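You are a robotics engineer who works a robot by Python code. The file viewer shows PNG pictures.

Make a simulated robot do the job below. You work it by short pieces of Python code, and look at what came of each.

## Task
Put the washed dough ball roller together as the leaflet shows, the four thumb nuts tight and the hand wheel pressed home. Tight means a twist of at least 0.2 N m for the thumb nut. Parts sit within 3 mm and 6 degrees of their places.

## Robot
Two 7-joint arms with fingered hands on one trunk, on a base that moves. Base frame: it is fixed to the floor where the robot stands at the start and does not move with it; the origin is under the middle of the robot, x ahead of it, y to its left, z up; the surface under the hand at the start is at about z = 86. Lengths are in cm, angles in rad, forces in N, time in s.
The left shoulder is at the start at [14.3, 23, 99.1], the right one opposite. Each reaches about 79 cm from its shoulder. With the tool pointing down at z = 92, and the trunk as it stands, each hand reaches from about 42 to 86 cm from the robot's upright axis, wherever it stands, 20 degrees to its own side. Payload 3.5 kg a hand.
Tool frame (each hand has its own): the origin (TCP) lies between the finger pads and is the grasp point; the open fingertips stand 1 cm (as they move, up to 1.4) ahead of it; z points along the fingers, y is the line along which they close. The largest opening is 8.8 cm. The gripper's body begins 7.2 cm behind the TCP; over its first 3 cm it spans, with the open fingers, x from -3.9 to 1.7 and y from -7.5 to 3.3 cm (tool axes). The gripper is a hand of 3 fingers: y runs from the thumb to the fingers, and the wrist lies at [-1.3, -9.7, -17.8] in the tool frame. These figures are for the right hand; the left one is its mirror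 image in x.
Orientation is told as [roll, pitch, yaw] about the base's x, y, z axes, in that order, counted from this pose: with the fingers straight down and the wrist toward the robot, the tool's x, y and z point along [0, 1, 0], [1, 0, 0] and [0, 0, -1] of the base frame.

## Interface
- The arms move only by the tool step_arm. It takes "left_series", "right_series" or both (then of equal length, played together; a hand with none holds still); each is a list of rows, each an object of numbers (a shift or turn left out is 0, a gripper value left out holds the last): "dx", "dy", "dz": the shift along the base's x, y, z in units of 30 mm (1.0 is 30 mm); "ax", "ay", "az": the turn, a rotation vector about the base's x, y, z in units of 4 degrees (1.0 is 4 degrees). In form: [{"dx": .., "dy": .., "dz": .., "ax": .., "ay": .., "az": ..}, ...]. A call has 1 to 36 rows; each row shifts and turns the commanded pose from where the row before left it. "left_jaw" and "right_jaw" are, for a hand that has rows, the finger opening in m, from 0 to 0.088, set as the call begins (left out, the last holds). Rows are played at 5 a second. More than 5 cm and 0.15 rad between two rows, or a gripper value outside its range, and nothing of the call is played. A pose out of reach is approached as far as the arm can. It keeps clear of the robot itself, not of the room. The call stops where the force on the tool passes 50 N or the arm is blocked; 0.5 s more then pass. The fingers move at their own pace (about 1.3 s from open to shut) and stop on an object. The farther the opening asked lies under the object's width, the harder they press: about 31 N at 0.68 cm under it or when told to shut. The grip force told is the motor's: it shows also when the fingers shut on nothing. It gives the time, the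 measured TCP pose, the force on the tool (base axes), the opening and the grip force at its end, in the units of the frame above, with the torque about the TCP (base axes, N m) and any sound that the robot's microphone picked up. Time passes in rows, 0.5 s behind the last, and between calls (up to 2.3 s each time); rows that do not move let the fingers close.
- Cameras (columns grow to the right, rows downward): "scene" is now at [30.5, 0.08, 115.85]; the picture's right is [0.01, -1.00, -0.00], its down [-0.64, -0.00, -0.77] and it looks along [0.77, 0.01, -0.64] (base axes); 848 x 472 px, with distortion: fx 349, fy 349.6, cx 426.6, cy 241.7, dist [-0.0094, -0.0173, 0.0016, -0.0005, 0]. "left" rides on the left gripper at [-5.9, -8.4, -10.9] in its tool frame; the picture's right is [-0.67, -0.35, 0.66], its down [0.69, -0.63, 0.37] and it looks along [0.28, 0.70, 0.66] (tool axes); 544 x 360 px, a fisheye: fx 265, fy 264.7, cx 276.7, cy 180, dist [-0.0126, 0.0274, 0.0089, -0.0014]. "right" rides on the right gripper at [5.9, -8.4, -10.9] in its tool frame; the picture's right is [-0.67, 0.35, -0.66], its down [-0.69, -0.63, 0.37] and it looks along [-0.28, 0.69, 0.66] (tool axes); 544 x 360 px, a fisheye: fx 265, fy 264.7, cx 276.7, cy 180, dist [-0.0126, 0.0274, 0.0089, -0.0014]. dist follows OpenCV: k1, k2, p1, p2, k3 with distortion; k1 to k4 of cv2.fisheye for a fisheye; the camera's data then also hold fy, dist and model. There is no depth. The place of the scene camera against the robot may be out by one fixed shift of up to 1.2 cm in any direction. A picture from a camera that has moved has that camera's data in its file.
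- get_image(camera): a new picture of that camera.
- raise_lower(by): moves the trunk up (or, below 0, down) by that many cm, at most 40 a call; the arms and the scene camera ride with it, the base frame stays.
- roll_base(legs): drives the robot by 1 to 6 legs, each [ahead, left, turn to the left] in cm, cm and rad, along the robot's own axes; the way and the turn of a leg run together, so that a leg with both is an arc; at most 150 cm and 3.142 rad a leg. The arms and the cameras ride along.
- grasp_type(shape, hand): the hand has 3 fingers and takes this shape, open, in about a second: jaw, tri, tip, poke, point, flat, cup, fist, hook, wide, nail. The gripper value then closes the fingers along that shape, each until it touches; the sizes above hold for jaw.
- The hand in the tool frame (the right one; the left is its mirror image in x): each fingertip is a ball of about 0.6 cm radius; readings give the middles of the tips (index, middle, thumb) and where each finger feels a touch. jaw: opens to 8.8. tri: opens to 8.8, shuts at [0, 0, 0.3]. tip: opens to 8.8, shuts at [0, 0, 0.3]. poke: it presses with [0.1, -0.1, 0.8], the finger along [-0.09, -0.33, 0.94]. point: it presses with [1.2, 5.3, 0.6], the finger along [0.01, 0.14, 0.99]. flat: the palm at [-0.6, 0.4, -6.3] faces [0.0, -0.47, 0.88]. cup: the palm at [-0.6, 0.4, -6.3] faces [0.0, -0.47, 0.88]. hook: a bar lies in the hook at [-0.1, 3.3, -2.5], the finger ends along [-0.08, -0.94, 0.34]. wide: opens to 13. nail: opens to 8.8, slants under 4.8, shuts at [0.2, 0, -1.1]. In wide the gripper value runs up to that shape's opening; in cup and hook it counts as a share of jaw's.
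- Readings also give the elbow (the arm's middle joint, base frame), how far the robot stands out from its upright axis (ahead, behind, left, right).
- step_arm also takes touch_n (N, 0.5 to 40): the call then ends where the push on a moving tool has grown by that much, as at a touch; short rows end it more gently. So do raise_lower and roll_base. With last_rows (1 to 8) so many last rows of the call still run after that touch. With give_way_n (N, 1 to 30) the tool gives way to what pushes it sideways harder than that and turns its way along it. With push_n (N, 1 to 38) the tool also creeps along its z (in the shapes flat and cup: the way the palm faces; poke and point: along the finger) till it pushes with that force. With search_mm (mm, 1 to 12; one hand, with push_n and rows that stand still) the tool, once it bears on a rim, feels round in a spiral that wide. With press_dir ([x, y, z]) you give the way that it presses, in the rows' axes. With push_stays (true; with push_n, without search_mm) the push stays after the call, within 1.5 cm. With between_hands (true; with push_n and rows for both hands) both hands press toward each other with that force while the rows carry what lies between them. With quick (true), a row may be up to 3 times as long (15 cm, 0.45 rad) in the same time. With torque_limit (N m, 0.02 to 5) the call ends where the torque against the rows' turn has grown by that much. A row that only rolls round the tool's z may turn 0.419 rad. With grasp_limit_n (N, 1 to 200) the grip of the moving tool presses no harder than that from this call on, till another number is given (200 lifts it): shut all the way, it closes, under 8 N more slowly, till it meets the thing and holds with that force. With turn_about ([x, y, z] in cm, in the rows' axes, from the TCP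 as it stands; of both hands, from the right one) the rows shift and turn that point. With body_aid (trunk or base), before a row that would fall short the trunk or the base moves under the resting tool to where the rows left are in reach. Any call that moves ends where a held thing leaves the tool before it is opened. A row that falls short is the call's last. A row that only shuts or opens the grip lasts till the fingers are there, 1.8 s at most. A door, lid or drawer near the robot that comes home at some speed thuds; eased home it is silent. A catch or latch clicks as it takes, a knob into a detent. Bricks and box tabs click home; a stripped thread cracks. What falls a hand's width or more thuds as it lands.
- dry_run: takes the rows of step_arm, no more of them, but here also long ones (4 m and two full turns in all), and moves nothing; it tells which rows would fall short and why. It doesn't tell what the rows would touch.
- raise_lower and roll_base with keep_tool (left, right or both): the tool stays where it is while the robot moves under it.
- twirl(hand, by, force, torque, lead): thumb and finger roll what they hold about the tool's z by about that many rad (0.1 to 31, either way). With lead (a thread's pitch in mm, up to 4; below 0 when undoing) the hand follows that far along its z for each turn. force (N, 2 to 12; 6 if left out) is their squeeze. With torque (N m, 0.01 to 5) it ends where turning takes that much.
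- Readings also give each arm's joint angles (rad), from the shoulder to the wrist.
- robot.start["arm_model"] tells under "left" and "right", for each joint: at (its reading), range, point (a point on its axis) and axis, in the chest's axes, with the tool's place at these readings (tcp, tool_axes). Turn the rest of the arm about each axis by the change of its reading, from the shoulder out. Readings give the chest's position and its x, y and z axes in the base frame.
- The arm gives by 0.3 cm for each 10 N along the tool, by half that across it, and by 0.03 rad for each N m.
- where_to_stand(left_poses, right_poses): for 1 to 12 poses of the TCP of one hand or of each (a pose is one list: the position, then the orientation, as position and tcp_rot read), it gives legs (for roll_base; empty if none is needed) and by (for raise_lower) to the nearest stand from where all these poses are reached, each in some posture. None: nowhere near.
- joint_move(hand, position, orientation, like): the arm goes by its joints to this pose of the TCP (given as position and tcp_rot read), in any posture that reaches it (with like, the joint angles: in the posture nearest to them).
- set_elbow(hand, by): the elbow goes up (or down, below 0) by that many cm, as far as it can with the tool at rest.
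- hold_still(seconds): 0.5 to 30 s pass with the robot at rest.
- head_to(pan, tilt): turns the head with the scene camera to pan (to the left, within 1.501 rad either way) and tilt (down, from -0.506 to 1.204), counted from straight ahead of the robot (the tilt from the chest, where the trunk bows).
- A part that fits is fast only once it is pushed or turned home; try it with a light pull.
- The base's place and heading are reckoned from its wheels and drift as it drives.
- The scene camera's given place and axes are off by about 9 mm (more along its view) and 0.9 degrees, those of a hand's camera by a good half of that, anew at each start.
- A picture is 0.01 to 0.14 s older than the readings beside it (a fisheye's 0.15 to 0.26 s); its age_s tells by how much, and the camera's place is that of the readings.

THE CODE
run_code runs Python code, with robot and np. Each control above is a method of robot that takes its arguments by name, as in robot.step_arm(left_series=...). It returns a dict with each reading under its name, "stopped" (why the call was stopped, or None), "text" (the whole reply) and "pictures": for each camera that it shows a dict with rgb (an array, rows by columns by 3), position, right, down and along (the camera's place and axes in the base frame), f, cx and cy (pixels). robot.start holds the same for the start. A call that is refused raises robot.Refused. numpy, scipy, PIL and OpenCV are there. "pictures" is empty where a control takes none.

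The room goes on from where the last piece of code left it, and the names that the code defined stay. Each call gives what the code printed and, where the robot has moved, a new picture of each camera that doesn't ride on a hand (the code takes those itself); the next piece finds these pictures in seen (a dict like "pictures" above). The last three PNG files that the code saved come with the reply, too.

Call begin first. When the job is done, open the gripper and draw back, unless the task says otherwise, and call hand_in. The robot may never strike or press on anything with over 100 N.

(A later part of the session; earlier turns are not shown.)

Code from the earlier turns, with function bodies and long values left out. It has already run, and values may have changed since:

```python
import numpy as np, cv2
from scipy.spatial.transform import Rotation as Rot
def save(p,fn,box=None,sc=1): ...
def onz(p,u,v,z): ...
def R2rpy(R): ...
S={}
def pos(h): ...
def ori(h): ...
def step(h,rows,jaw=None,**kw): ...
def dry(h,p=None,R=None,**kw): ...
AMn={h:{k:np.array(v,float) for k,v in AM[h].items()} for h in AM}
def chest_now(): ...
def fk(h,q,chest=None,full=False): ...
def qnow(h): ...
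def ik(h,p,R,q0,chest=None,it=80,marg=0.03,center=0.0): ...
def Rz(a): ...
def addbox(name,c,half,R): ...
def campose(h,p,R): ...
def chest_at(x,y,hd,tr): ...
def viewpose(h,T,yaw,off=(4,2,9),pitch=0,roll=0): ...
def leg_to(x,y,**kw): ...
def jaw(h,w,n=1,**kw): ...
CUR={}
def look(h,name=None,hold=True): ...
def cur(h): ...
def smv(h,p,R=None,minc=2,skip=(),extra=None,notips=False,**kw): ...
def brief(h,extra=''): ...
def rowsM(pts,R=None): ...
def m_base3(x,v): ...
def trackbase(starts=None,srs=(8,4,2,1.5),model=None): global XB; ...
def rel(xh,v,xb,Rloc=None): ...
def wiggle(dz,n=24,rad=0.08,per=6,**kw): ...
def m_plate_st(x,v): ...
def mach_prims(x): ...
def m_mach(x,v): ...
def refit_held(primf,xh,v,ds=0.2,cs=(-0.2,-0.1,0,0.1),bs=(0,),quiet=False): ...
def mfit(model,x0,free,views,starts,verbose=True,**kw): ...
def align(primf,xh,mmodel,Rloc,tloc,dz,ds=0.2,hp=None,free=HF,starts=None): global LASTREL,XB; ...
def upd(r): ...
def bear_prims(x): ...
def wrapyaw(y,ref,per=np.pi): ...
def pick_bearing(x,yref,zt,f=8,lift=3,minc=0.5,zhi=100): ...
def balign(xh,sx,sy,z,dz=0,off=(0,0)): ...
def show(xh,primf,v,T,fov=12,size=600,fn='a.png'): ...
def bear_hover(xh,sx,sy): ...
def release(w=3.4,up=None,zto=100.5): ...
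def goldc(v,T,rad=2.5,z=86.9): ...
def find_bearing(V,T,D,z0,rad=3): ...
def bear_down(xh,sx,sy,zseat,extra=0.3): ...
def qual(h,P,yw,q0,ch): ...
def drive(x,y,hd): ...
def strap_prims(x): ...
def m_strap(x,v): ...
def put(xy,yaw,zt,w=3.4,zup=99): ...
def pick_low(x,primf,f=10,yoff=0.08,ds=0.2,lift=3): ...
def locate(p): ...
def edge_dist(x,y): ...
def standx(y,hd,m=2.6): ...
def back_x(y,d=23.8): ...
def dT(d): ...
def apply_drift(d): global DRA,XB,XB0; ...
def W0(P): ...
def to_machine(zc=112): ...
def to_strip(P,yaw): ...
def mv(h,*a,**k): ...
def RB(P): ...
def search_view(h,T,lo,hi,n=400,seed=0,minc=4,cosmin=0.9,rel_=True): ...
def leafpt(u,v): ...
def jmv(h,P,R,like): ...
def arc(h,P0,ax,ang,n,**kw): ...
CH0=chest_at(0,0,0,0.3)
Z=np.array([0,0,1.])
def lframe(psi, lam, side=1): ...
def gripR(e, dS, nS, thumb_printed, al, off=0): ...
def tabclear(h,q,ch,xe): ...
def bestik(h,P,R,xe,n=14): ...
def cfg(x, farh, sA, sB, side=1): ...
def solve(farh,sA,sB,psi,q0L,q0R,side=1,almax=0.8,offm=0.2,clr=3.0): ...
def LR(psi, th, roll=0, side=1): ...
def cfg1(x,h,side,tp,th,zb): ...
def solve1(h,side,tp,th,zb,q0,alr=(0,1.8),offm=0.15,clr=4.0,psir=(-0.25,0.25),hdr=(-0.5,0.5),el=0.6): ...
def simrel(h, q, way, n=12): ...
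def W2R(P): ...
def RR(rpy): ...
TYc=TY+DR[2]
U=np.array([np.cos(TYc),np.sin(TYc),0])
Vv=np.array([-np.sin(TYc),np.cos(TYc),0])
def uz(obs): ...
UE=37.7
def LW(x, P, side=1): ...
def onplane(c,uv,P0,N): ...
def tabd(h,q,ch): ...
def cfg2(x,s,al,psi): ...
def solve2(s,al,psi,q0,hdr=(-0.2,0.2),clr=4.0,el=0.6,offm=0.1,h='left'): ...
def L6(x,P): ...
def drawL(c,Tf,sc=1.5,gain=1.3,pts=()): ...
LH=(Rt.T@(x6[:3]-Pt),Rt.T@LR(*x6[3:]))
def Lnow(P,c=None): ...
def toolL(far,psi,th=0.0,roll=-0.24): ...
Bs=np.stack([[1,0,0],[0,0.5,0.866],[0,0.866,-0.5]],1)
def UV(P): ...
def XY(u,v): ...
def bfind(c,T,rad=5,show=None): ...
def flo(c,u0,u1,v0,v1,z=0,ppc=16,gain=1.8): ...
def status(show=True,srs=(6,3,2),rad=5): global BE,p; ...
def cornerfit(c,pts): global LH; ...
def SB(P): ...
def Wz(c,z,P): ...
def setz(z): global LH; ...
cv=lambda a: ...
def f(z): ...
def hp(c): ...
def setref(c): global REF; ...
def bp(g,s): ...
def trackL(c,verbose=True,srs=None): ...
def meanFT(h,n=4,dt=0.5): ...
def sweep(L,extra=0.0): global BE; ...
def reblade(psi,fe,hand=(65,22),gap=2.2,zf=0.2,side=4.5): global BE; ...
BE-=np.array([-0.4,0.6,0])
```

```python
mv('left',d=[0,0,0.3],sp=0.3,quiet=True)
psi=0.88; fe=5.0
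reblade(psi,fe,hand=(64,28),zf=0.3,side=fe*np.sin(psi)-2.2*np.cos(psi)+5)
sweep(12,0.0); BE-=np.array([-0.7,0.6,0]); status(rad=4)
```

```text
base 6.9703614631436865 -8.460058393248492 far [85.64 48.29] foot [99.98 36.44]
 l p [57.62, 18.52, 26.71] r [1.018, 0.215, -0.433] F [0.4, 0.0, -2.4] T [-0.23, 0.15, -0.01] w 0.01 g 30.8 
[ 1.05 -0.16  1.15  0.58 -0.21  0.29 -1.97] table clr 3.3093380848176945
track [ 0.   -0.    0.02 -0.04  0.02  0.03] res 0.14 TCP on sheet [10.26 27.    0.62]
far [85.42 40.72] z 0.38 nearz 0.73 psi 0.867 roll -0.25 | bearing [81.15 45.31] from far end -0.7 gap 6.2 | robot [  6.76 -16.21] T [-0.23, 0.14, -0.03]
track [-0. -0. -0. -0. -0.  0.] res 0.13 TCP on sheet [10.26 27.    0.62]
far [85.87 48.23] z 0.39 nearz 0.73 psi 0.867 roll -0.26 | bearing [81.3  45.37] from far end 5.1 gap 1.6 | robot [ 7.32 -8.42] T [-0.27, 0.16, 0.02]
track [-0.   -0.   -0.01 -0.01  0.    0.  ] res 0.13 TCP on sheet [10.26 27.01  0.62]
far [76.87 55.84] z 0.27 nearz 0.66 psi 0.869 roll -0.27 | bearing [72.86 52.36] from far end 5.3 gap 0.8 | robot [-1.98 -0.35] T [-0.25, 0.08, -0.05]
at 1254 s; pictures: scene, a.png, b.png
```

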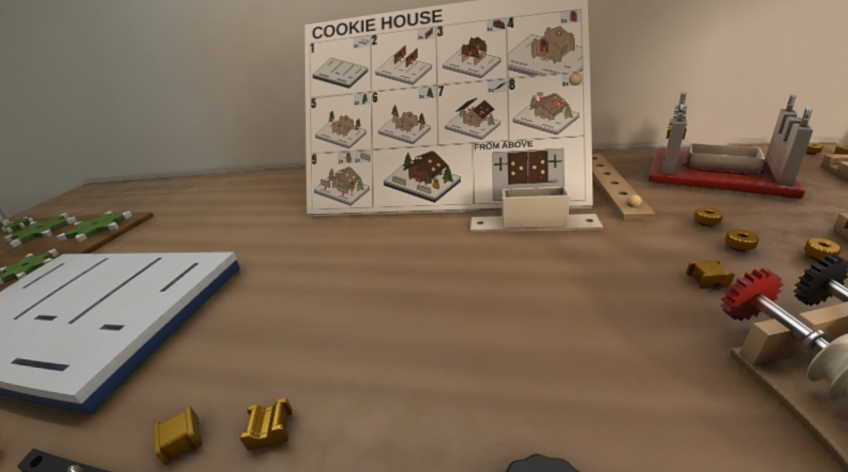

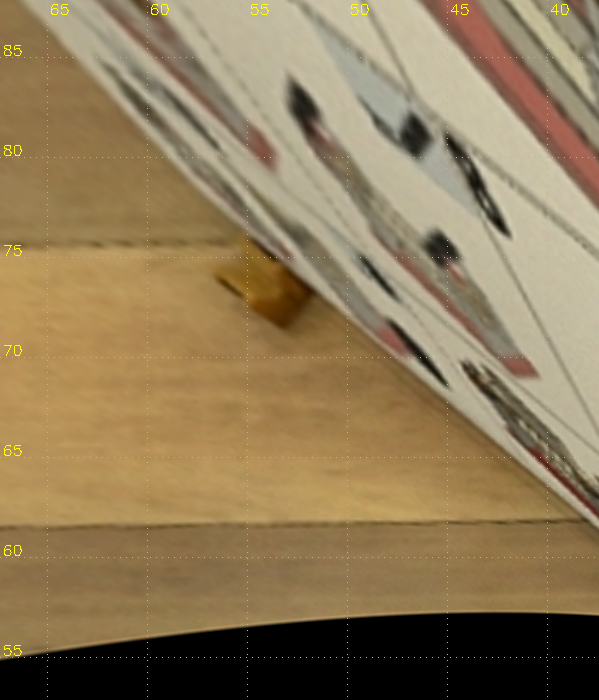

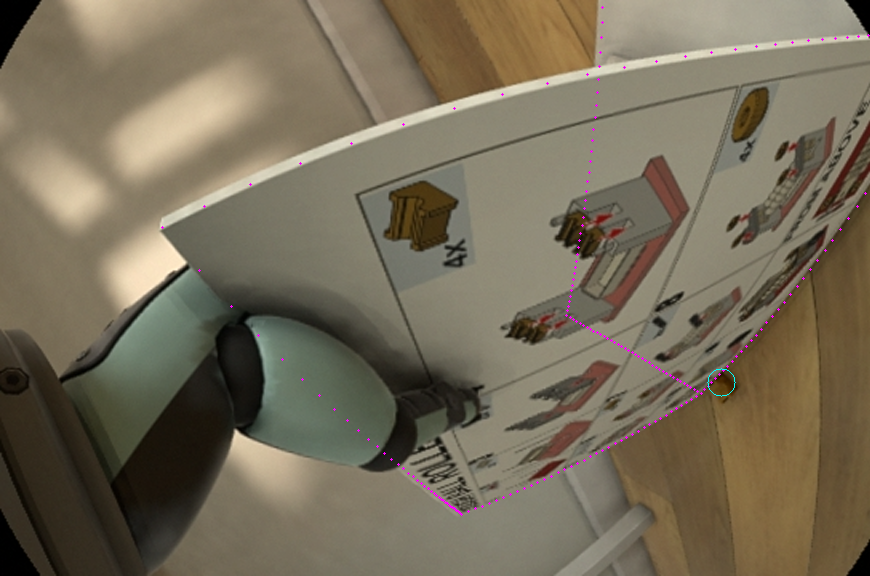

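```python
sweep(10,0.05); status(False,rad=4)
hd=S['robot x, y, heading'][2]
for psi,hand in((1.22,(59,30)),(1.3,(59,30)),(1.3,(60,36)),(1.57,(52,25)),(1.57,(54,35)),(1.8,(48,35))):
    P,R=toolL([0,0,0.3],psi+TYc,0.005,-0.27); Pn=RB([hand[0],hand[1],P[2]]); q,e=ik('left',Pn,R,qnow('left'),it=200,center=0.2)
    print(psi,hand,round(e,2),q,dry('left',Pn,R).split('\n')[0][:150],tabd('left',q,chest_at(-31,0,0,0.3)).min().round(1))
```

```text
track [-0.   -0.   -0.01 -0.01 -0.    0.  ] res 0.13 TCP on sheet [10.27 27.02  0.62]
far [68.83 61.79] z 0.13 nearz 0.55 psi 0.872 roll -0.27 | bearing [64.95 58.46] from far end 5.1 gap 0.8 | robot [-10.31   5.36] T [-0.23, 0.09, -0.05]
1.22 (59, 30) 0.0 [ 1.12 -0.22  1.45  0.57 -0.08  0.55 -2.27] every row is in reach 3.2
1.3 (59, 30) 0.0 [ 1.15 -0.16  1.51  0.43 -0.08  0.7  -2.35] every row is in reach 2.6
1.3 (60, 36) 0.0 [ 1.14 -0.04  1.51  0.39 -0.07  0.6  -2.3 ] every row is in reach 2.4
1.57 (52, 25) 0.0 [ 1.18 -0.33  1.67  0.51 -0.1   0.97 -2.39] every row is in reach 2.9
1.57 (54, 35) 0.0 [ 1.2  -0.2   1.79  0.61 -0.15  0.7  -2.3 ] every row is in reach 2.4
1.8 (48, 35) 0.0 [ 1.26 -0.28  1.99  0.77 -0.18  0.76 -2.25] every row is in reach 2.2
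at 1257 s; pictures: scene
```

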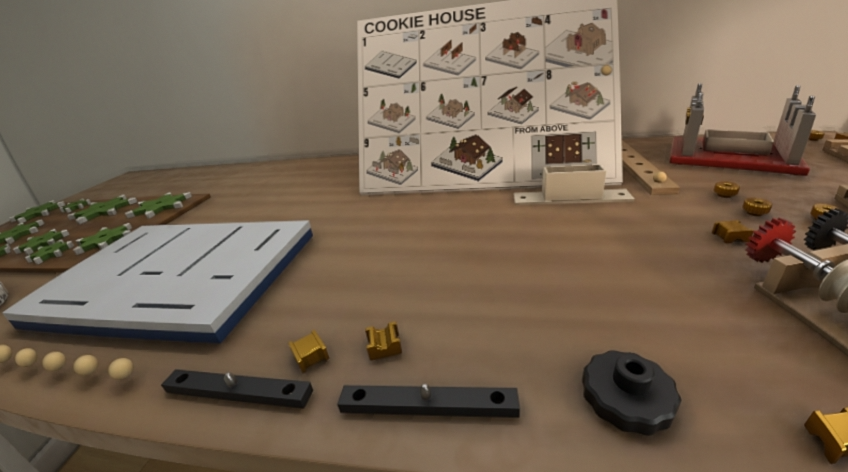

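```python
mv('left',d=[0,0,0.2],sp=0.3,quiet=True)
psi=1.22; fe=6.0
reblade(psi,fe,hand=(59,30),zf=0.3,side=fe*np.sin(psi)-2.2*np.cos(psi)+5)
sweep(13,0.05); BE-=np.array([-1.0,0.3,0]); status(False,rad=4)
sweep(16,0.08); status(rad=4)
```

```text
base 5.8454582090712925 1.4094319218300044 far [69.08 63.34] foot [86.54 56.94]
 l p [46.44, 27.52, 27.08] r [1.024, 0.214, -0.087] F [0.0, 0.7, -1.7] T [-0.32, 0.03, -0.01] w 0.01 g 31.1 
[ 1.05 -0.25  1.23  0.68  0.28  0.5  -2.44] table clr 4.470227821194161
track [0.01 0.   0.03 0.   0.01 0.03] res 0.15 TCP on sheet [10.24 27.03  0.61]
far [68.72 53.33] z 0.87 nearz 1.16 psi 1.210 roll -0.25 | bearing [65.48 58.05] from far end -3.3 gap 4.7 | robot [ 5.69 -8.42] T [-0.3, 0.04, -0.03]
track [-0.    0.   -0.    0.01 -0.   -0.  ] res 0.15 TCP on sheet [10.23 27.02  0.61]
far [68.88 63.32] z 0.81 nearz 1.02 psi 1.212 roll -0.25 | bearing [65.36 58.42] from far end 5.8 gap 1.6 | robot [5.81 0.93] T [-0.31, 0.05, -0.01]
track [-0.    0.   -0.01  0.01 -0.   -0.01] res 0.15 TCP on sheet [10.23 27.    0.61]
far [57.08 67.12] z 0.84 nearz 0.89 psi 1.212 roll -0.26 | bearing [54.48 61.84] from far end 5.9 gap 0.6 | robot [-6.51  5.22] T [-0.22, 0.03, -0.11]
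track [ 0. -0.  0. -0. -0.  0.] res 0.14 TCP on sheet [10.23 27.01  0.62]
far [41.97 71.3 ] z 0.76 nearz 0.91 psi 1.210 roll -0.26 | bearing [39.36 66.1 ] from far end 5.8 gap 0.6 | robot [-21.61   9.26] T [-0.27, 0.0, -0.08]
at 1279 s; pictures: scene, a.png, b.png
```

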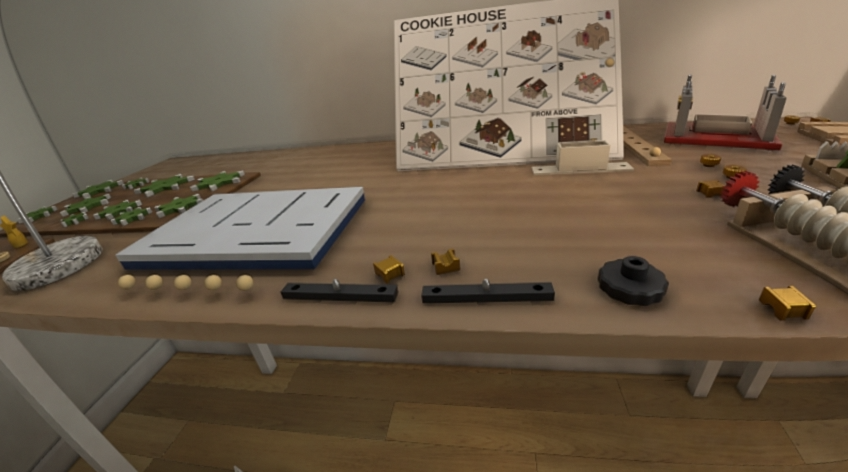

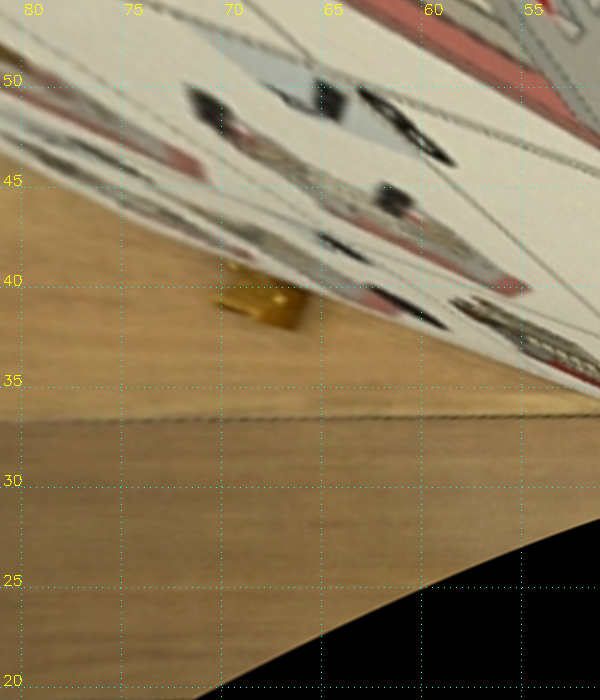

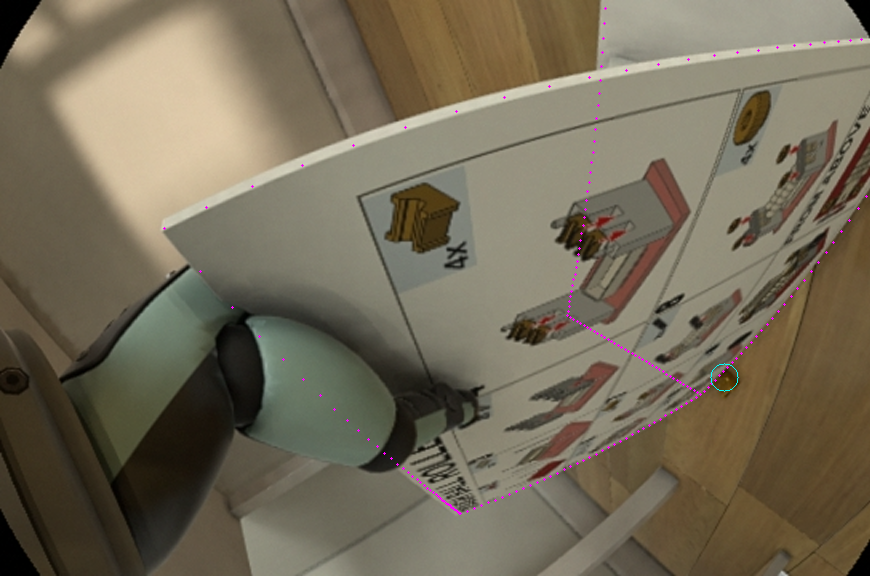

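```python
def pusherpose(h,tip,dirn,slant,lean,tilt=0.0,Ltip=10.5,Dn=2.0):
    # dirn: push direction angle; hopper axis (toward tip) leans back by lean; box side faces push direction
    f=np.array([np.cos(dirn),np.sin(dirn),0]); s=np.cross(Z,f)
    ax=np.sin(lean)*f-np.cos(lean)*Z; up=np.cos(lean)*f+np.sin(lean)*Z
    Q=Rot.from_rotvec(f*tilt).as_matrix(); ax=Q@ax; up=Q@up
    z=np.sin(slant)*ax-np.cos(slant)*up; xcam=np.cos(slant)*ax+np.sin(slant)*up
    x=xcam if h=='right' else -xcam
    R=np.stack([x,np.cross(z,x),z],1); return np.array(tip,float)-ax*Ltip+up*Dn,R
for nm,dirn in(('left',1.57),('fwd-left',0.8),('fwd',0.0)):
    print(nm)
    for y in(-10,-18,-26,-34,-42):
        row=[]
        for x in(22,28,34,40,46):
            P,R=pusherpose('right',[x,y,1.0],dirn,0.9,0.75)
            best=(9,None)
            for q0 in([0.5,0.3,-0.3,0.8,0,0,0],[0.5,0.3,-0.3,0.8,1.5,-0.5,0],[0.5,0.3,0.5,0.8,-1.5,0.5,1.5]):
                q,e=ik('right',P,R,q0,CH0,it=120)
                if e<best[0]: best=(e,q)
            row.append('%.2f'%best[1][3] if best[0]<0.1 else ' -- ')
        print(y,row)
    print(P-[x,y,1.0],R2rpy(R),'wrist',P+R@[-1.3,-9.7,-17.8]-[x,y,1.0],'cam',campose('right',P,R)[0]-[x,y,1.0])
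```

```text
left
-10 [' -- ', ' -- ', ' -- ', ' -- ', ' -- ']
-18 [' -- ', ' -- ', ' -- ', ' -- ', ' -- ']
-26 [' -- ', ' -- ', ' -- ', ' -- ', ' -- ']
-34 [' -- ', ' -- ', ' -- ', ' -- ', ' -- ']
-42 [' -- ', ' -- ', ' -- ', ' -- ', ' -- ']
[-0.   -5.69  9.05] [ 0.08  0.   -0.  ] wrist [-9.71 -8.39 26.69] cam [-8.4  -0.67 20.38]
fwd-left
-10 [' -- ', ' -- ', ' -- ', ' -- ', ' -- ']
-18 [' -- ', ' -- ', ' -- ', ' -- ', ' -- ']
-26 [' -- ', '0.20', ' -- ', ' -- ', ' -- ']
-34 [' -- ', ' -- ', ' -- ', ' -- ', ' -- ']
-42 [' -- ', ' -- ', ' -- ', ' -- ', ' -- ']
[-3.97 -4.08  9.05] [ 0.08  0.   -0.77] wrist [-12.81   0.73  26.69] cam [-6.5   5.37 20.38]
fwd
-10 [' -- ', ' -- ', ' -- ', ' -- ', ' -- ']
-18 [' -- ', ' -- ', ' -- ', ' -- ', ' -- ']
-26 [' -- ', ' -- ', ' -- ', ' -- ', ' -- ']
-34 ['0.20', ' -- ', ' -- ', ' -- ', ' -- ']
-42 [' -- ', ' -- ', ' -- ', ' -- ', ' -- ']
[-5.69  0.    9.05] [ 0.08  0.   -1.57] wrist [-8.4   9.7  26.69] cam [-0.67  8.4  20.38]
at 1279 s; pictures: none, as the robot has not moved
```

```python
ch=chest_now(); 
from scipy.optimize import minimize
rg=AMn['right']['range']
for el in(0.05,0.25,0.45):
    f=lambda q:fk('right',np.r_[q[:3],el,0,0,0],CH0,True)[2][5][2]
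    r=minimize(f,[0.5,0.1,0],bounds=list(rg[:3])); q=np.r_[r.x,el,0,0,0]; pts=fk('right',q,CH0,True)[2]; print(el,r.x,'wrist',pts[5],'j7',pts[6],'shoulder',pts[1])
p_,R_,pts,ax=fk('right',qnow('right'),None,True); print('wrist in tool',(pts[5]-p_)@R_,(pts[6]-p_)@R_)
print(S['chest position'],S['trunk travel left (down, up)'])
ps=look('scene'); 
save(ps,'a.png',box=(500,120,700,200),sc=6)
```

```text
0.05 [ 0.52  0.04 -0.  ] wrist [ 16.47 -23.95  27.87] j7 [ 16.61 -23.93  22.37] shoulder [ 16.43 -23.96  86.71]
0.25 [ 0.42  0.04 -0.03] wrist [ 16.47 -23.95  27.75] j7 [ 17.19 -23.84  22.29] shoulder [ 16.24 -23.98  86.73]
0.45 [ 0.54  0.26 -1.55] wrist [ 16.47 -23.95  28.19] j7 [ 16.3  -22.71  22.83] shoulder [ 16.47 -23.95  86.71]
wrist in tool [ -1.28  -9.68 -17.8 ] [ -1.27  -6.37 -13.4 ]
[-10.19, 7.99, 88.83] [-0.4, 45.0]
at 1279 s; pictures: scene, a.png
```

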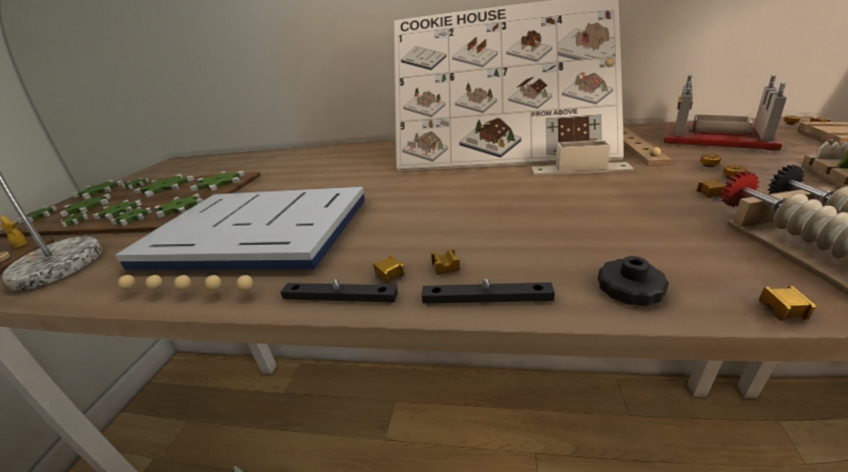

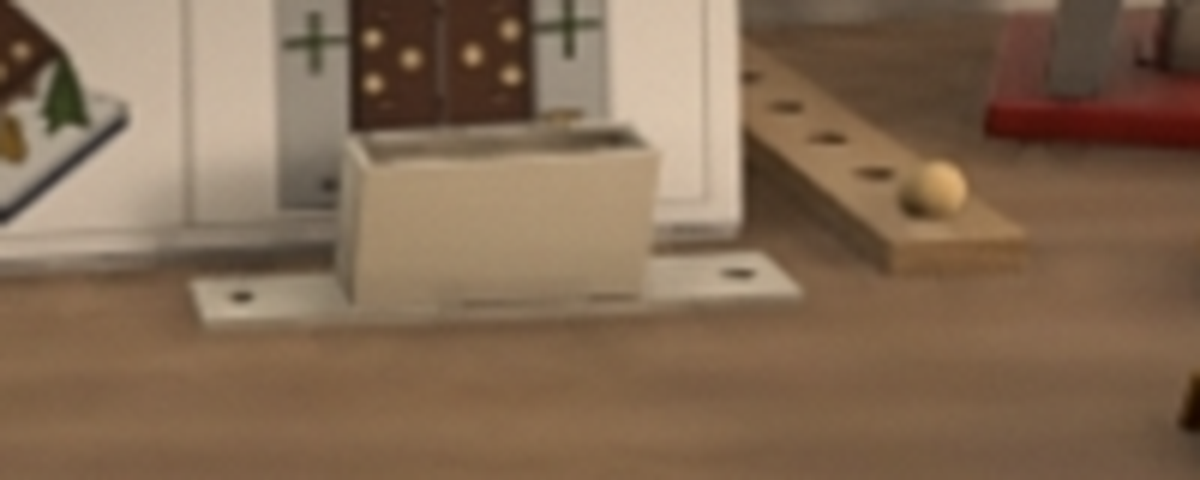

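```python
psi=1.72; fe=12.0
reblade(psi,fe,hand=(49,33),zf=0.4,side=fe*np.sin(psi)-2.2*np.cos(psi)+5)
```

```text
base 2.4905918510231744 15.152584512007193 far [39.75 78.29] foot [58.14 81.05]
 l p [23.42, 34.16, 26.73] r [1.019, 0.209, 0.418] F [0.2, 0.2, -2.6] T [-0.24, -0.09, -0.01] w 0.01 g 30.5 
[ 0.83  0.32 -0.75  0.83  2.16  1.71 -2.79] table clr 8.74907400906631
track [ 0.   -0.01  0.01 -0.08  0.    0.03] res 0.15 TCP on sheet [10.25 27.09  0.61]
far [40.23 60.65] z 0.04 nearz 0.83 psi 1.720 roll -0.26 | bearing [39.54 66.03] from far end -5.4 gap -0.1 | robot [ 2.69 -2.22] T [-0.27, -0.12, -0.02]
track [ 0.   -0.    0.   -0.   -0.    0.01] res 0.14 TCP on sheet [10.25 27.09  0.61]
far [39.67 77.86] z -0.02 nearz 0.77 psi 1.722 roll -0.26 | bearing [39.77 66.81] from far end 10.9 gap 1.6 | robot [ 2.61 15.13] T [-0.29, -0.08, -0.02]
at 1300 s; pictures: scene, a.png, b.png
```

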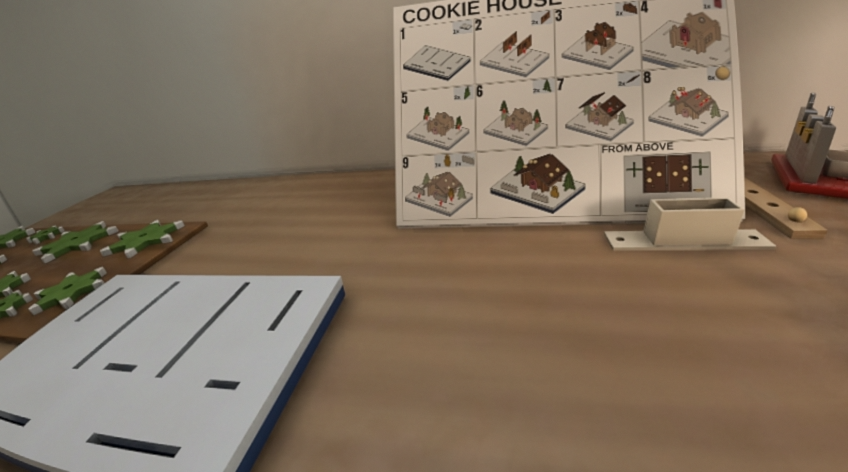

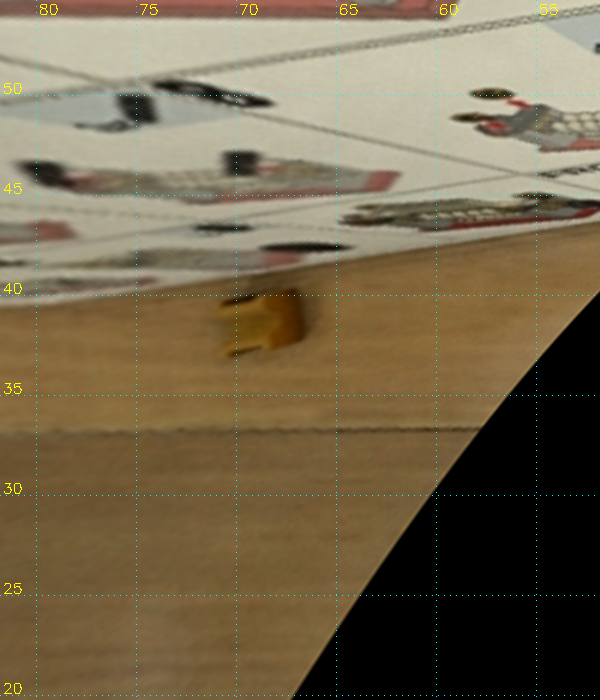

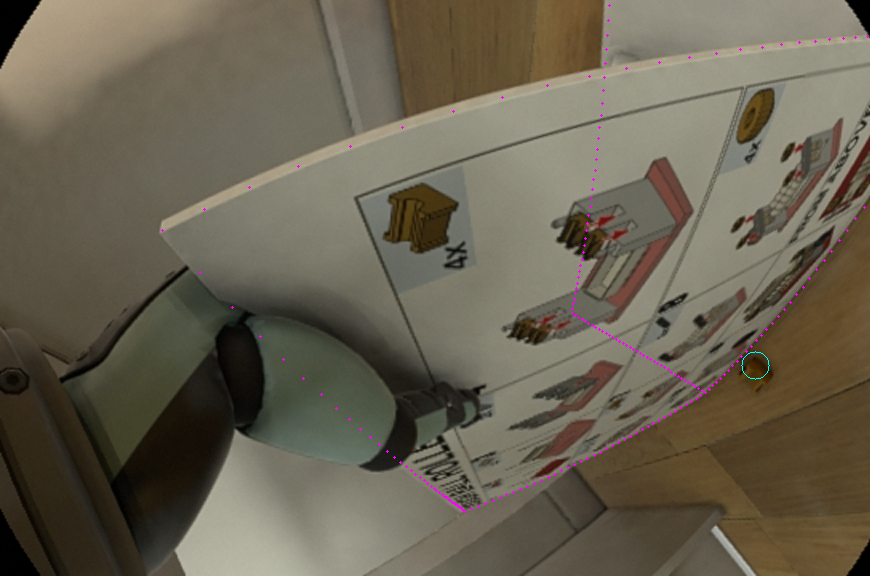

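```python
mv('left',d=[0,0,0.35],sp=0.3,quiet=True)
BE=np.r_[XY(39.2,67.8),0.8]
sweep(15,0.12); BE+=U*1.0; status(False,rad=4)
sweep(16,0.15); status(rad=4)
upd(robot.head_to(pan=0.75,tilt=0.75))
```

```text
track [-0.01 -0.   -0.02  0.    0.    0.  ] res 0.18 TCP on sheet [10.24 27.09  0.6 ]
far [25.65 73.83] z 0.30 nearz 1.06 psi 1.727 roll -0.28 | bearing [26.46 64.11] from far end 9.7 gap 0.7 | robot [-12.28  10.97] T [-0.26, -0.15, -0.08]
track [-0.   -0.   -0.01  0.01 -0.01  0.01] res 0.15 TCP on sheet [10.23 27.09  0.62]
far [10.74 69.15] z 0.30 nearz 0.97 psi 1.730 roll -0.29 | bearing [11.4  60.84] from far end 8.3 gap 0.7 | robot [-26.88   6.28] T [-0.28, -0.13, -0.05]
at 1311 s; pictures: scene, a.png, b.png
```

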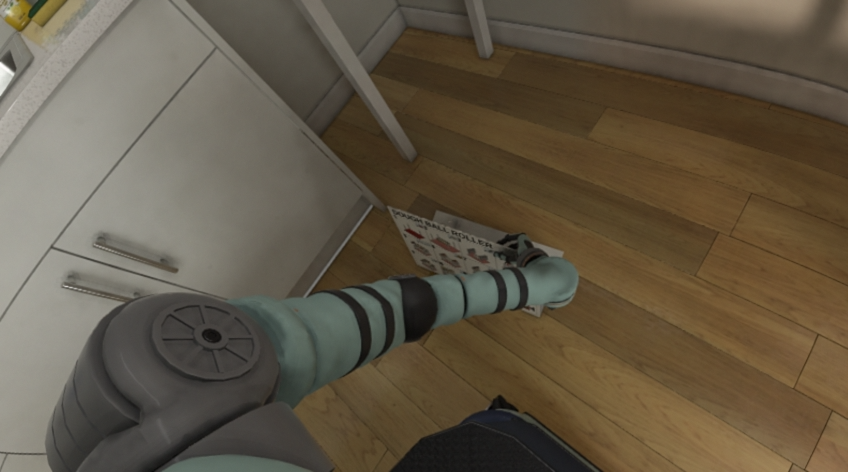

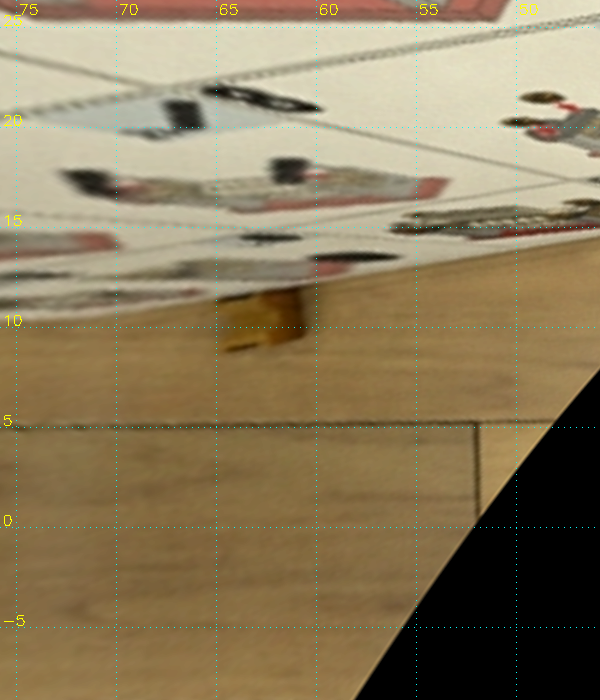

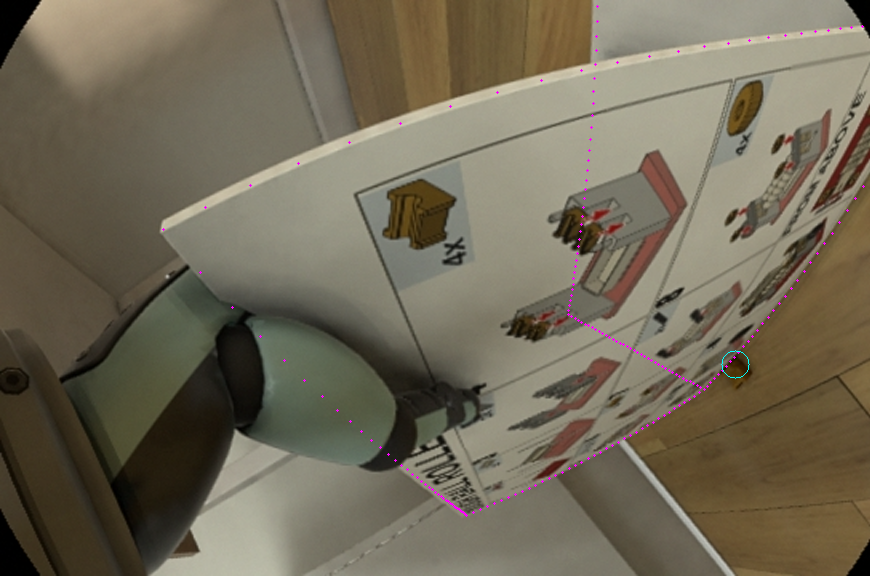

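```python
ps=look('scene')
for uv in((383,207),(370,207),(300,297),(412,160)): print(uv,UV(onz(ps,*uv,0)))
BE=np.r_[XY(10.5,61.7),0.8]
mv('left',d=U*2.0,sp=0.5,quiet=True); mv('left',d=[0,0,4.0],sp=0.8)
P,R=toolL([0,0,4.5],0.08+TYc,0.0,-0.26); Pn=RB([52,38,P[2]]); print(dry('left',Pn,R).split('\n')[0])
mv('left',Pn,R,sp=1.0,asp=0.04,touch_n=4); print(qnow('left'),W2R(S['left_elbow']))
p=look('left'); trackL(p); print(UV(Lnow((0,0,0),p)),Lnow((0,0,0),p)[2],UV(Lnow((42,0,0),p)),Lnow((42,0,0),p)[2])
```

```text
(383, 207) [21.25 96.53]
(370, 207) [ 18.63 101.68]
(300, 297) [-24.01 102.56]
(412, 160) [43.13 99.02]
 l p [19.3, 41.62, 31.29] r [1.021, 0.207, 0.417] F [0.3, -0.1, -3.4] T [-0.27, -0.09, 0.0] w 0.01 g 31.1 
every row is in reach
 l p [19.91, 46.71, 30.69] r [1.039, 0.243, -1.227] F [-0.1, 0.5, -2.9] T [-0.06, 0.26, -0.01] w 0.01 g 31.1 
[ 0.66  1.06 -1.19  1.28  1.27  0.59 -1.86] [24.33 47.14 68.9 ]
track [ 0.01 -0.01  0.04 -0.09  0.    0.08] res 0.14 TCP on sheet [10.21 27.21  0.61]
[13.83 51.74] 5.010133012380159 [55.7  54.97] 4.289517266998015
at 1324 s; pictures: scene
```

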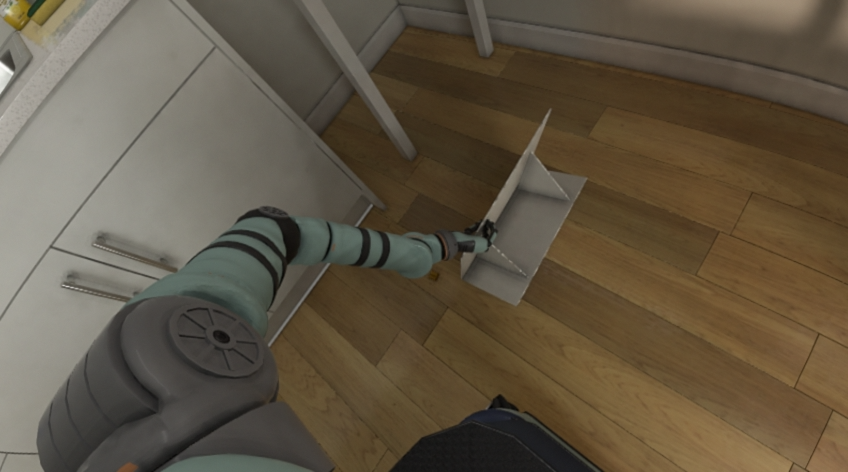

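```python
u,v=UV(S['robot x, y, heading']); leg_to(*XY(u+1.5,v+25.6),touch_n=4); CUR.clear()
p=look('left'); trackL(p); near,far=Lnow((0,0,0),p),Lnow((42,0,0),p); print(UV(near),near[2],UV(far),far[2])
e=(far-near); psi=np.arctan2(e[1],e[0]); M=p['Rt']@LH[1]; roll=-np.arcsin(M[2,1])
P,R=toolL([far[0],far[1],0.5],psi,0.0,roll); mv('left',P,R,sp=0.8,touch_n=4)
for k in range(7):
    F,T=meanFT('left',2); print(cur('left')[0][2].round(2),F,T)
    if F[2]>-1.0: break
    mv('left',d=[0,0,-0.2],sp=0.2,quiet=True)
eL=np.array([np.cos(psi),np.sin(psi),0])
for k in range(4):
    r=mv('left',d=-eL*0.4,sp=0.4,quiet=True); F,T=meanFT('left',2); print('drag',F@eL,F[2]+2.72,T)
```

```text
track [ 0.   -0.    0.   -0.01 -0.01  0.  ] res 0.16 TCP on sheet [10.22 27.22  0.62]
[15.75 77.25] 5.017367242234975 [57.62 80.39] 4.3047022629136045
 l p [18.4, 72.01, 26.47] r [1.059, 0.238, -1.225] F [0.2, -0.1, -3.6] T [-0.09, 0.27, -0.03] w 0.01 g 30.7 
26.45 [ 0.14  0.33 -2.7 ] [-0.11  0.29 -0.01]
26.25 [ 0.1   0.23 -2.8 ] [-0.11  0.28  0.02]
26.05 [-0.26  0.29 -2.67] [-0.1   0.3   0.01]
25.85 [ 0.18 -0.12 -1.98] [-0.09  0.29  0.03]
25.65 [ 1.98 -1.41  3.13] [-0.14  0.4   0.06]
drag 0.7810195982175329 3.66 [-0.1   0.38  0.04]
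drag -0.025076679214273388 1.2650000000000001 [-0.07  0.39  0.03]
drag 0.37890242651543954 0.8150000000000004 [-0.07  0.31 -0.03]
drag 0.6927078726485738 1.5450000000000004 [-0.08  0.34  0.01]
at 1347 s; pictures: scene
```

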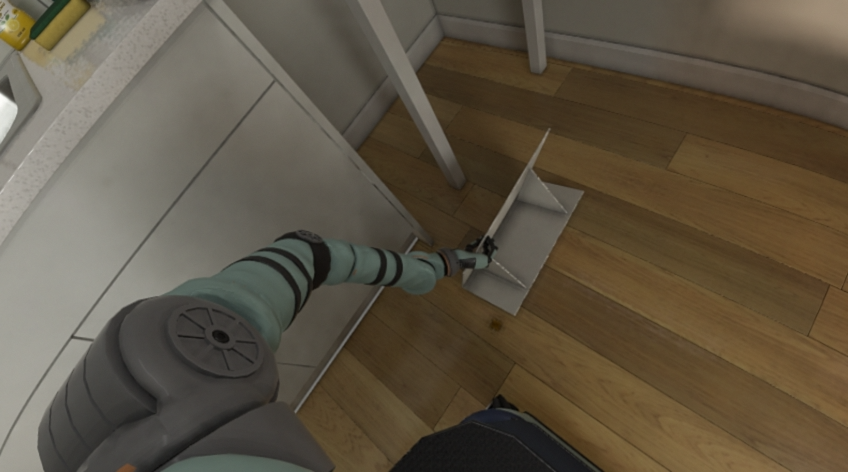

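```python
p=look('left'); trackL(p); M=p['Rt']@LH[1]; roll=-np.arcsin(M[2,1]); Pv=Lnow((10,0,0),p); Pv[2]=0; print(roll,Pv)
for k,ang in enumerate((-roll*0.5,-roll*0.5-0.04,0.02,0.015,0.015,0.015)):
    rows,pe,Re=arc('left',Pv,eL,ang,7 if ang>0.05 else 2)
    r=step('left',rows,touch_n=6); CUR['left']=(pe,Re)
    F,T=meanFT('left',2); print(pos('left'),S['left_tcp_rot'],F,T,r['stopped'] is not None)
    if r['stopped'] or (k>=1 and F[2]>-0.2 and pos('left')[2]<23.7): break
p=look('left'); trackL(p); M=p['Rt']@LH[1]; print('roll',-np.arcsin(M[2,1]),Lnow((0,19.3,0),p),Lnow((0,0,0),p))
```

```text
track [ 0.    0.    0.02 -0.01  0.   -0.01] res 0.13 TCP on sheet [10.23 27.22  0.62]
-0.20028948759247012 [14.85 80.49  0.  ]
[17.16 69.12 24.6 ] [1.072, 0.331, -1.22] [ 0.3  -0.21 -1.33] [-0.05  0.28  0.02] False
[17.47 67.86 23.95] [1.085, 0.398, -1.218] [ 0.64 -0.2  -1.  ] [-0.07  0.32 -0.02] False
[17.65 67.22 23.72] [1.088, 0.413, -1.219] [ 0.49 -0.33 -1.46] [-0.06  0.25 -0.02] False
[17.64 66.95 23.51] [1.089, 0.428, -1.217] [ 0.22 -0.35 -0.96] [-0.04  0.28  0.  ] False
[17.59 66.83 23.57] [1.088, 0.432, -1.216] [-0.79 -0.79  1.09] [-0.04  0.32 -0.04] True
track [ 0.    0.    0.01  0.02 -0.01  0.  ] res 0.14 TCP on sheet [10.22 27.21  0.63]
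roll 0.0023858861891206365 [ 8.39 59.81  0.1 ] [ 4.94 78.8   0.14]
at 1360 s; pictures: scene
```

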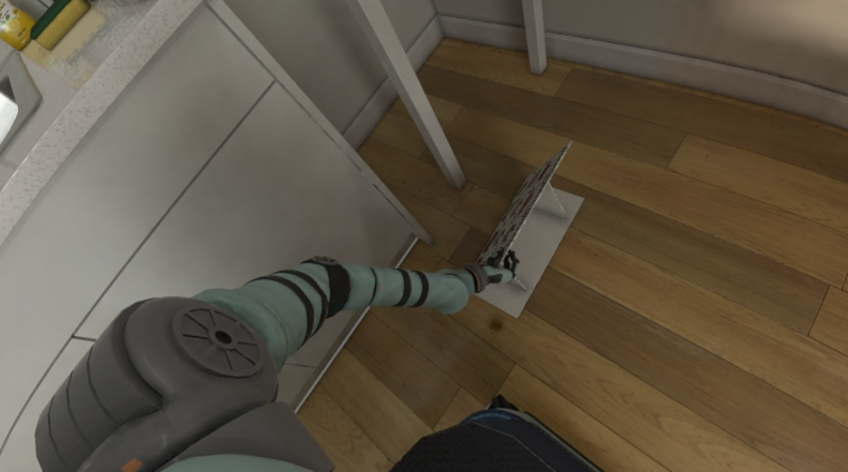

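```python
near,far=Lnow((0,0,0),p),Lnow((42,0,0),p); xl=np.array([near[0],near[1],np.arctan2(far[1]-near[1],far[0]-near[0])]); print(xl)
eL,nL,dS,nS=lframe(xl[2],0.524,1)
mv('left',d=-dS*0.15,sp=0.15,quiet=True)
jaw('left',4.0,n=3); brief('left')
mv('left',d=-dS*7,sp=0.8,touch_n=3)
mv('left',d=-eL*14+Z*3,sp=1.5,touch_n=3)
Pv_,Rv_=viewpose('left',BE+U*1.5,TYc-0.9,off=(4,2,17),pitch=0.1); print(W2R(Pv_),dry('left',Pv_,Rv_))
```

```text
[ 4.94 78.8   0.18]
 l p [17.59, 66.8, 23.45] r [1.089, 0.433, -1.212] F [0.1, -0.3, 1.5] T [0.0, 0.02, 0.04] w 3.99 g 0.1 
 l p [18.45, 63.33, 29.52] r [1.089, 0.433, -1.214] F [0.3, 0.9, -0.5] T [0.01, -0.01, -0.01] w 3.99 g 0.0 
 l p [4.5, 60.86, 32.58] r [1.089, 0.433, -1.214] F [0.6, -0.3, 0.4] T [0.01, 0.0, -0.01] w 3.99 g 0.0 
[40.54 32.97 17.91] every row is in reach
left fingertips at the last pose, as now bent (base frame): [[8.6, 63.5, 17.2], [9.6, 64.5, 17.2], [5.3, 67.7, 17.8]]
at 1372 s; pictures: scene
```

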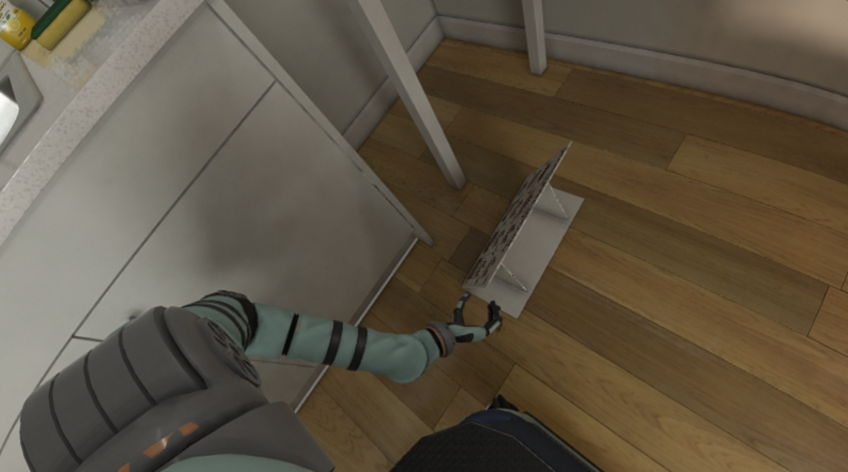

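```python
def floorleaf(xl):
    M=LR(xl[2],0); Rs=M@Bs
    addbox('fsheet',LW(xl,SB((21,15.1,0.2))),[21,15.1,0.25],Rs)
    addbox('ffoot',LW(xl,(21,9.65,0.15)),[21,9.65,0.15],M)
    for i,a in enumerate((8.4,33.5)):
        addbox('fg%d'%i,LW(xl,(a,11.5,4)),[0.2,6,4],M); addbox('fh%d'%i,LW(xl,(a,12,12)),[0.2,3.8,5],M)
floorleaf(xl)
addbox('cab',U*(-40)+Vv*125+Z*45,[62,31,45],Rz(TYc))
smv('left',RB([38,26,48]),RR([0,0,-0.6]),sp=2.0); print(qnow('left'))
u,v=UV(S['robot x, y, heading']); print(u,v)
leg_to(*XY(-21,28),touch_n=5); CUR.clear(); print(W2R(BE))
Pv_,Rv_=viewpose('right',BE+U*1.0,TYc+1.57,off=(4,14,19),pitch=0.0); print(W2R(Pv_),W2R(campose('right',Pv_,Rv_)[0]),dry('right',Pv_,Rv_))
```

```text
l p [5.57, 58.57, 47.89] r [0.001, 0.0, -0.491] F [-0.6, -0.9, -0.1] T [-0.03, 0.02, 0.02] w 3.99 g 0.1 
[ 0.52  1.6  -1.01  2.41  2.85  0.68 -2.05]
-25.70589154994203 31.597837578268216
[31.08 33.73  0.8 ]
[36.18 19.77 19.8 ] [30.33 11.33 30.7 ] right hand would fall short: row 22, 23 (row 22: the arm is stretched; short by 2.4 cm and 0.035 rad; no clear posture reaches the last pose from here; it does with the base 0.0 cm ahead and 20.0 to the left; with body_aid the robot looks for a place from which the rows are in reach)
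right fingertips at the last pose, as now bent (base frame): [[8.8, 52.2, 19.6], [10.2, 52.4, 19.6], [10.2, 46.0, 19.6]]
at 1378 s; pictures: scene
```

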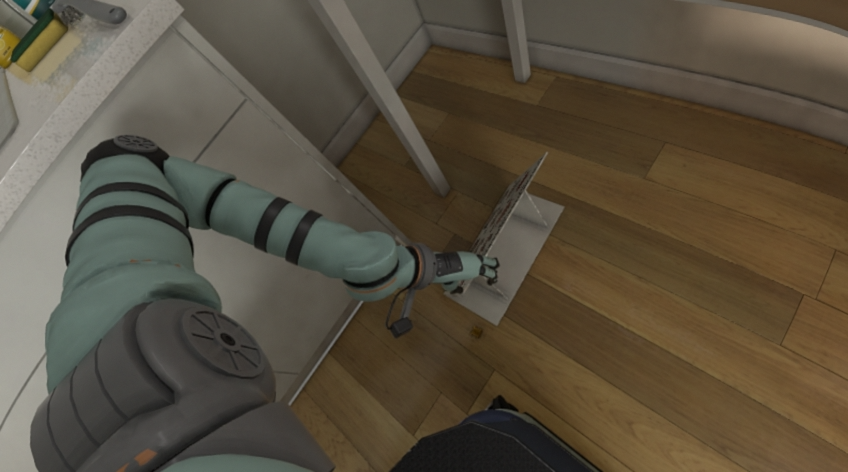

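```python
T=BE+U*2; res=[]
for yaw in(1.2,1.57,1.9):
  for pitch in(0,-0.3,0.25):
    for x in(34,38):
      for y in(0,6,12):
        for z in(17,20,23):
            P=RB([x,y,z]); R=RR([0,pitch,yaw]); c,a=campose('right',P,R); d=T-c; ang=np.arccos(d@a/np.linalg.norm(d)/np.linalg.norm(a))
            # hand occlusion: angle between target and the TCP / fingers
            oc=min(np.arccos(d@(P+R@np.array(k)-c)/np.linalg.norm(d)/np.linalg.norm(P+R@np.array(k)-c)) for k in([0,0,0],[0,3,0],[0,-3,0],[0,3,-3],[0,-3,-3]))
            if ang>0.6 or oc<0.2: continue
            q,e=ik('right',P,R,qnow('right'),it=60)
            if e<0.1 and q[3]>0.45: res.append((np.linalg.norm(d)+0.5*c[2],yaw,pitch,x,y,z,round(ang,2),round(oc,2),W2R(c)))
res.sort(key=lambda a:a[0])
for r_ in res[:8]: print(r_,dry('right',RB(r_[3:6]),RR([0,r_[2],r_[1]])).split('\n')[0][:60])
```

```text
(np.float64(55.39537854968189), 1.2, -0.3, 34, 12, 20, np.float64(0.43), np.float64(0.48), array([24.43,  3.66, 27.93])) right hand would fall short: row 12, 13, 14, 15, 16, 17, 18,
(np.float64(56.8865328629018), 1.2, 0, 34, 12, 20, np.float64(0.36), np.float64(0.43), array([25.46,  6.31, 30.9 ])) right hand would fall short: row 11, 12, 13, 14, 15, 16, 17,
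(np.float64(57.434113693666596), 1.2, 0.25, 34, 6, 17, np.float64(0.48), np.float64(0.53), array([26.53,  3.07, 29.64])) right hand would fall short: row 12, 13, 14, 15, 16, 17, 18,
(np.float64(57.661002916704916), 1.2, 0, 34, 6, 17, np.float64(0.41), np.float64(0.48), array([25.46,  0.31, 27.9 ])) right hand would fall short: row 13, 14, 15, 16, 17, 18, 19 
(np.float64(58.30235728577427), 1.2, -0.3, 38, 12, 23, np.float64(0.55), np.float64(0.59), array([28.43,  3.66, 30.93])) every row is in reach
(np.float64(58.33889932841747), 1.57, 0, 34, 12, 20, np.float64(0.17), np.float64(0.24), array([28.09,  3.6 , 30.9 ])) every row is in reach
(np.float64(58.919144447902), 1.2, -0.3, 34, 12, 23, np.float64(0.46), np.float64(0.49), array([24.43,  3.66, 30.93])) right hand would fall short: row 12, 13, 14, 15, 16, 17, 18,
(np.float64(59.35611049606357), 1.2, -0.3, 38, 6, 20, np.float64(0.52), np.float64(0.58), array([28.43, -2.34, 27.93])) every row is in reach
at 1378 s; pictures: scene
```

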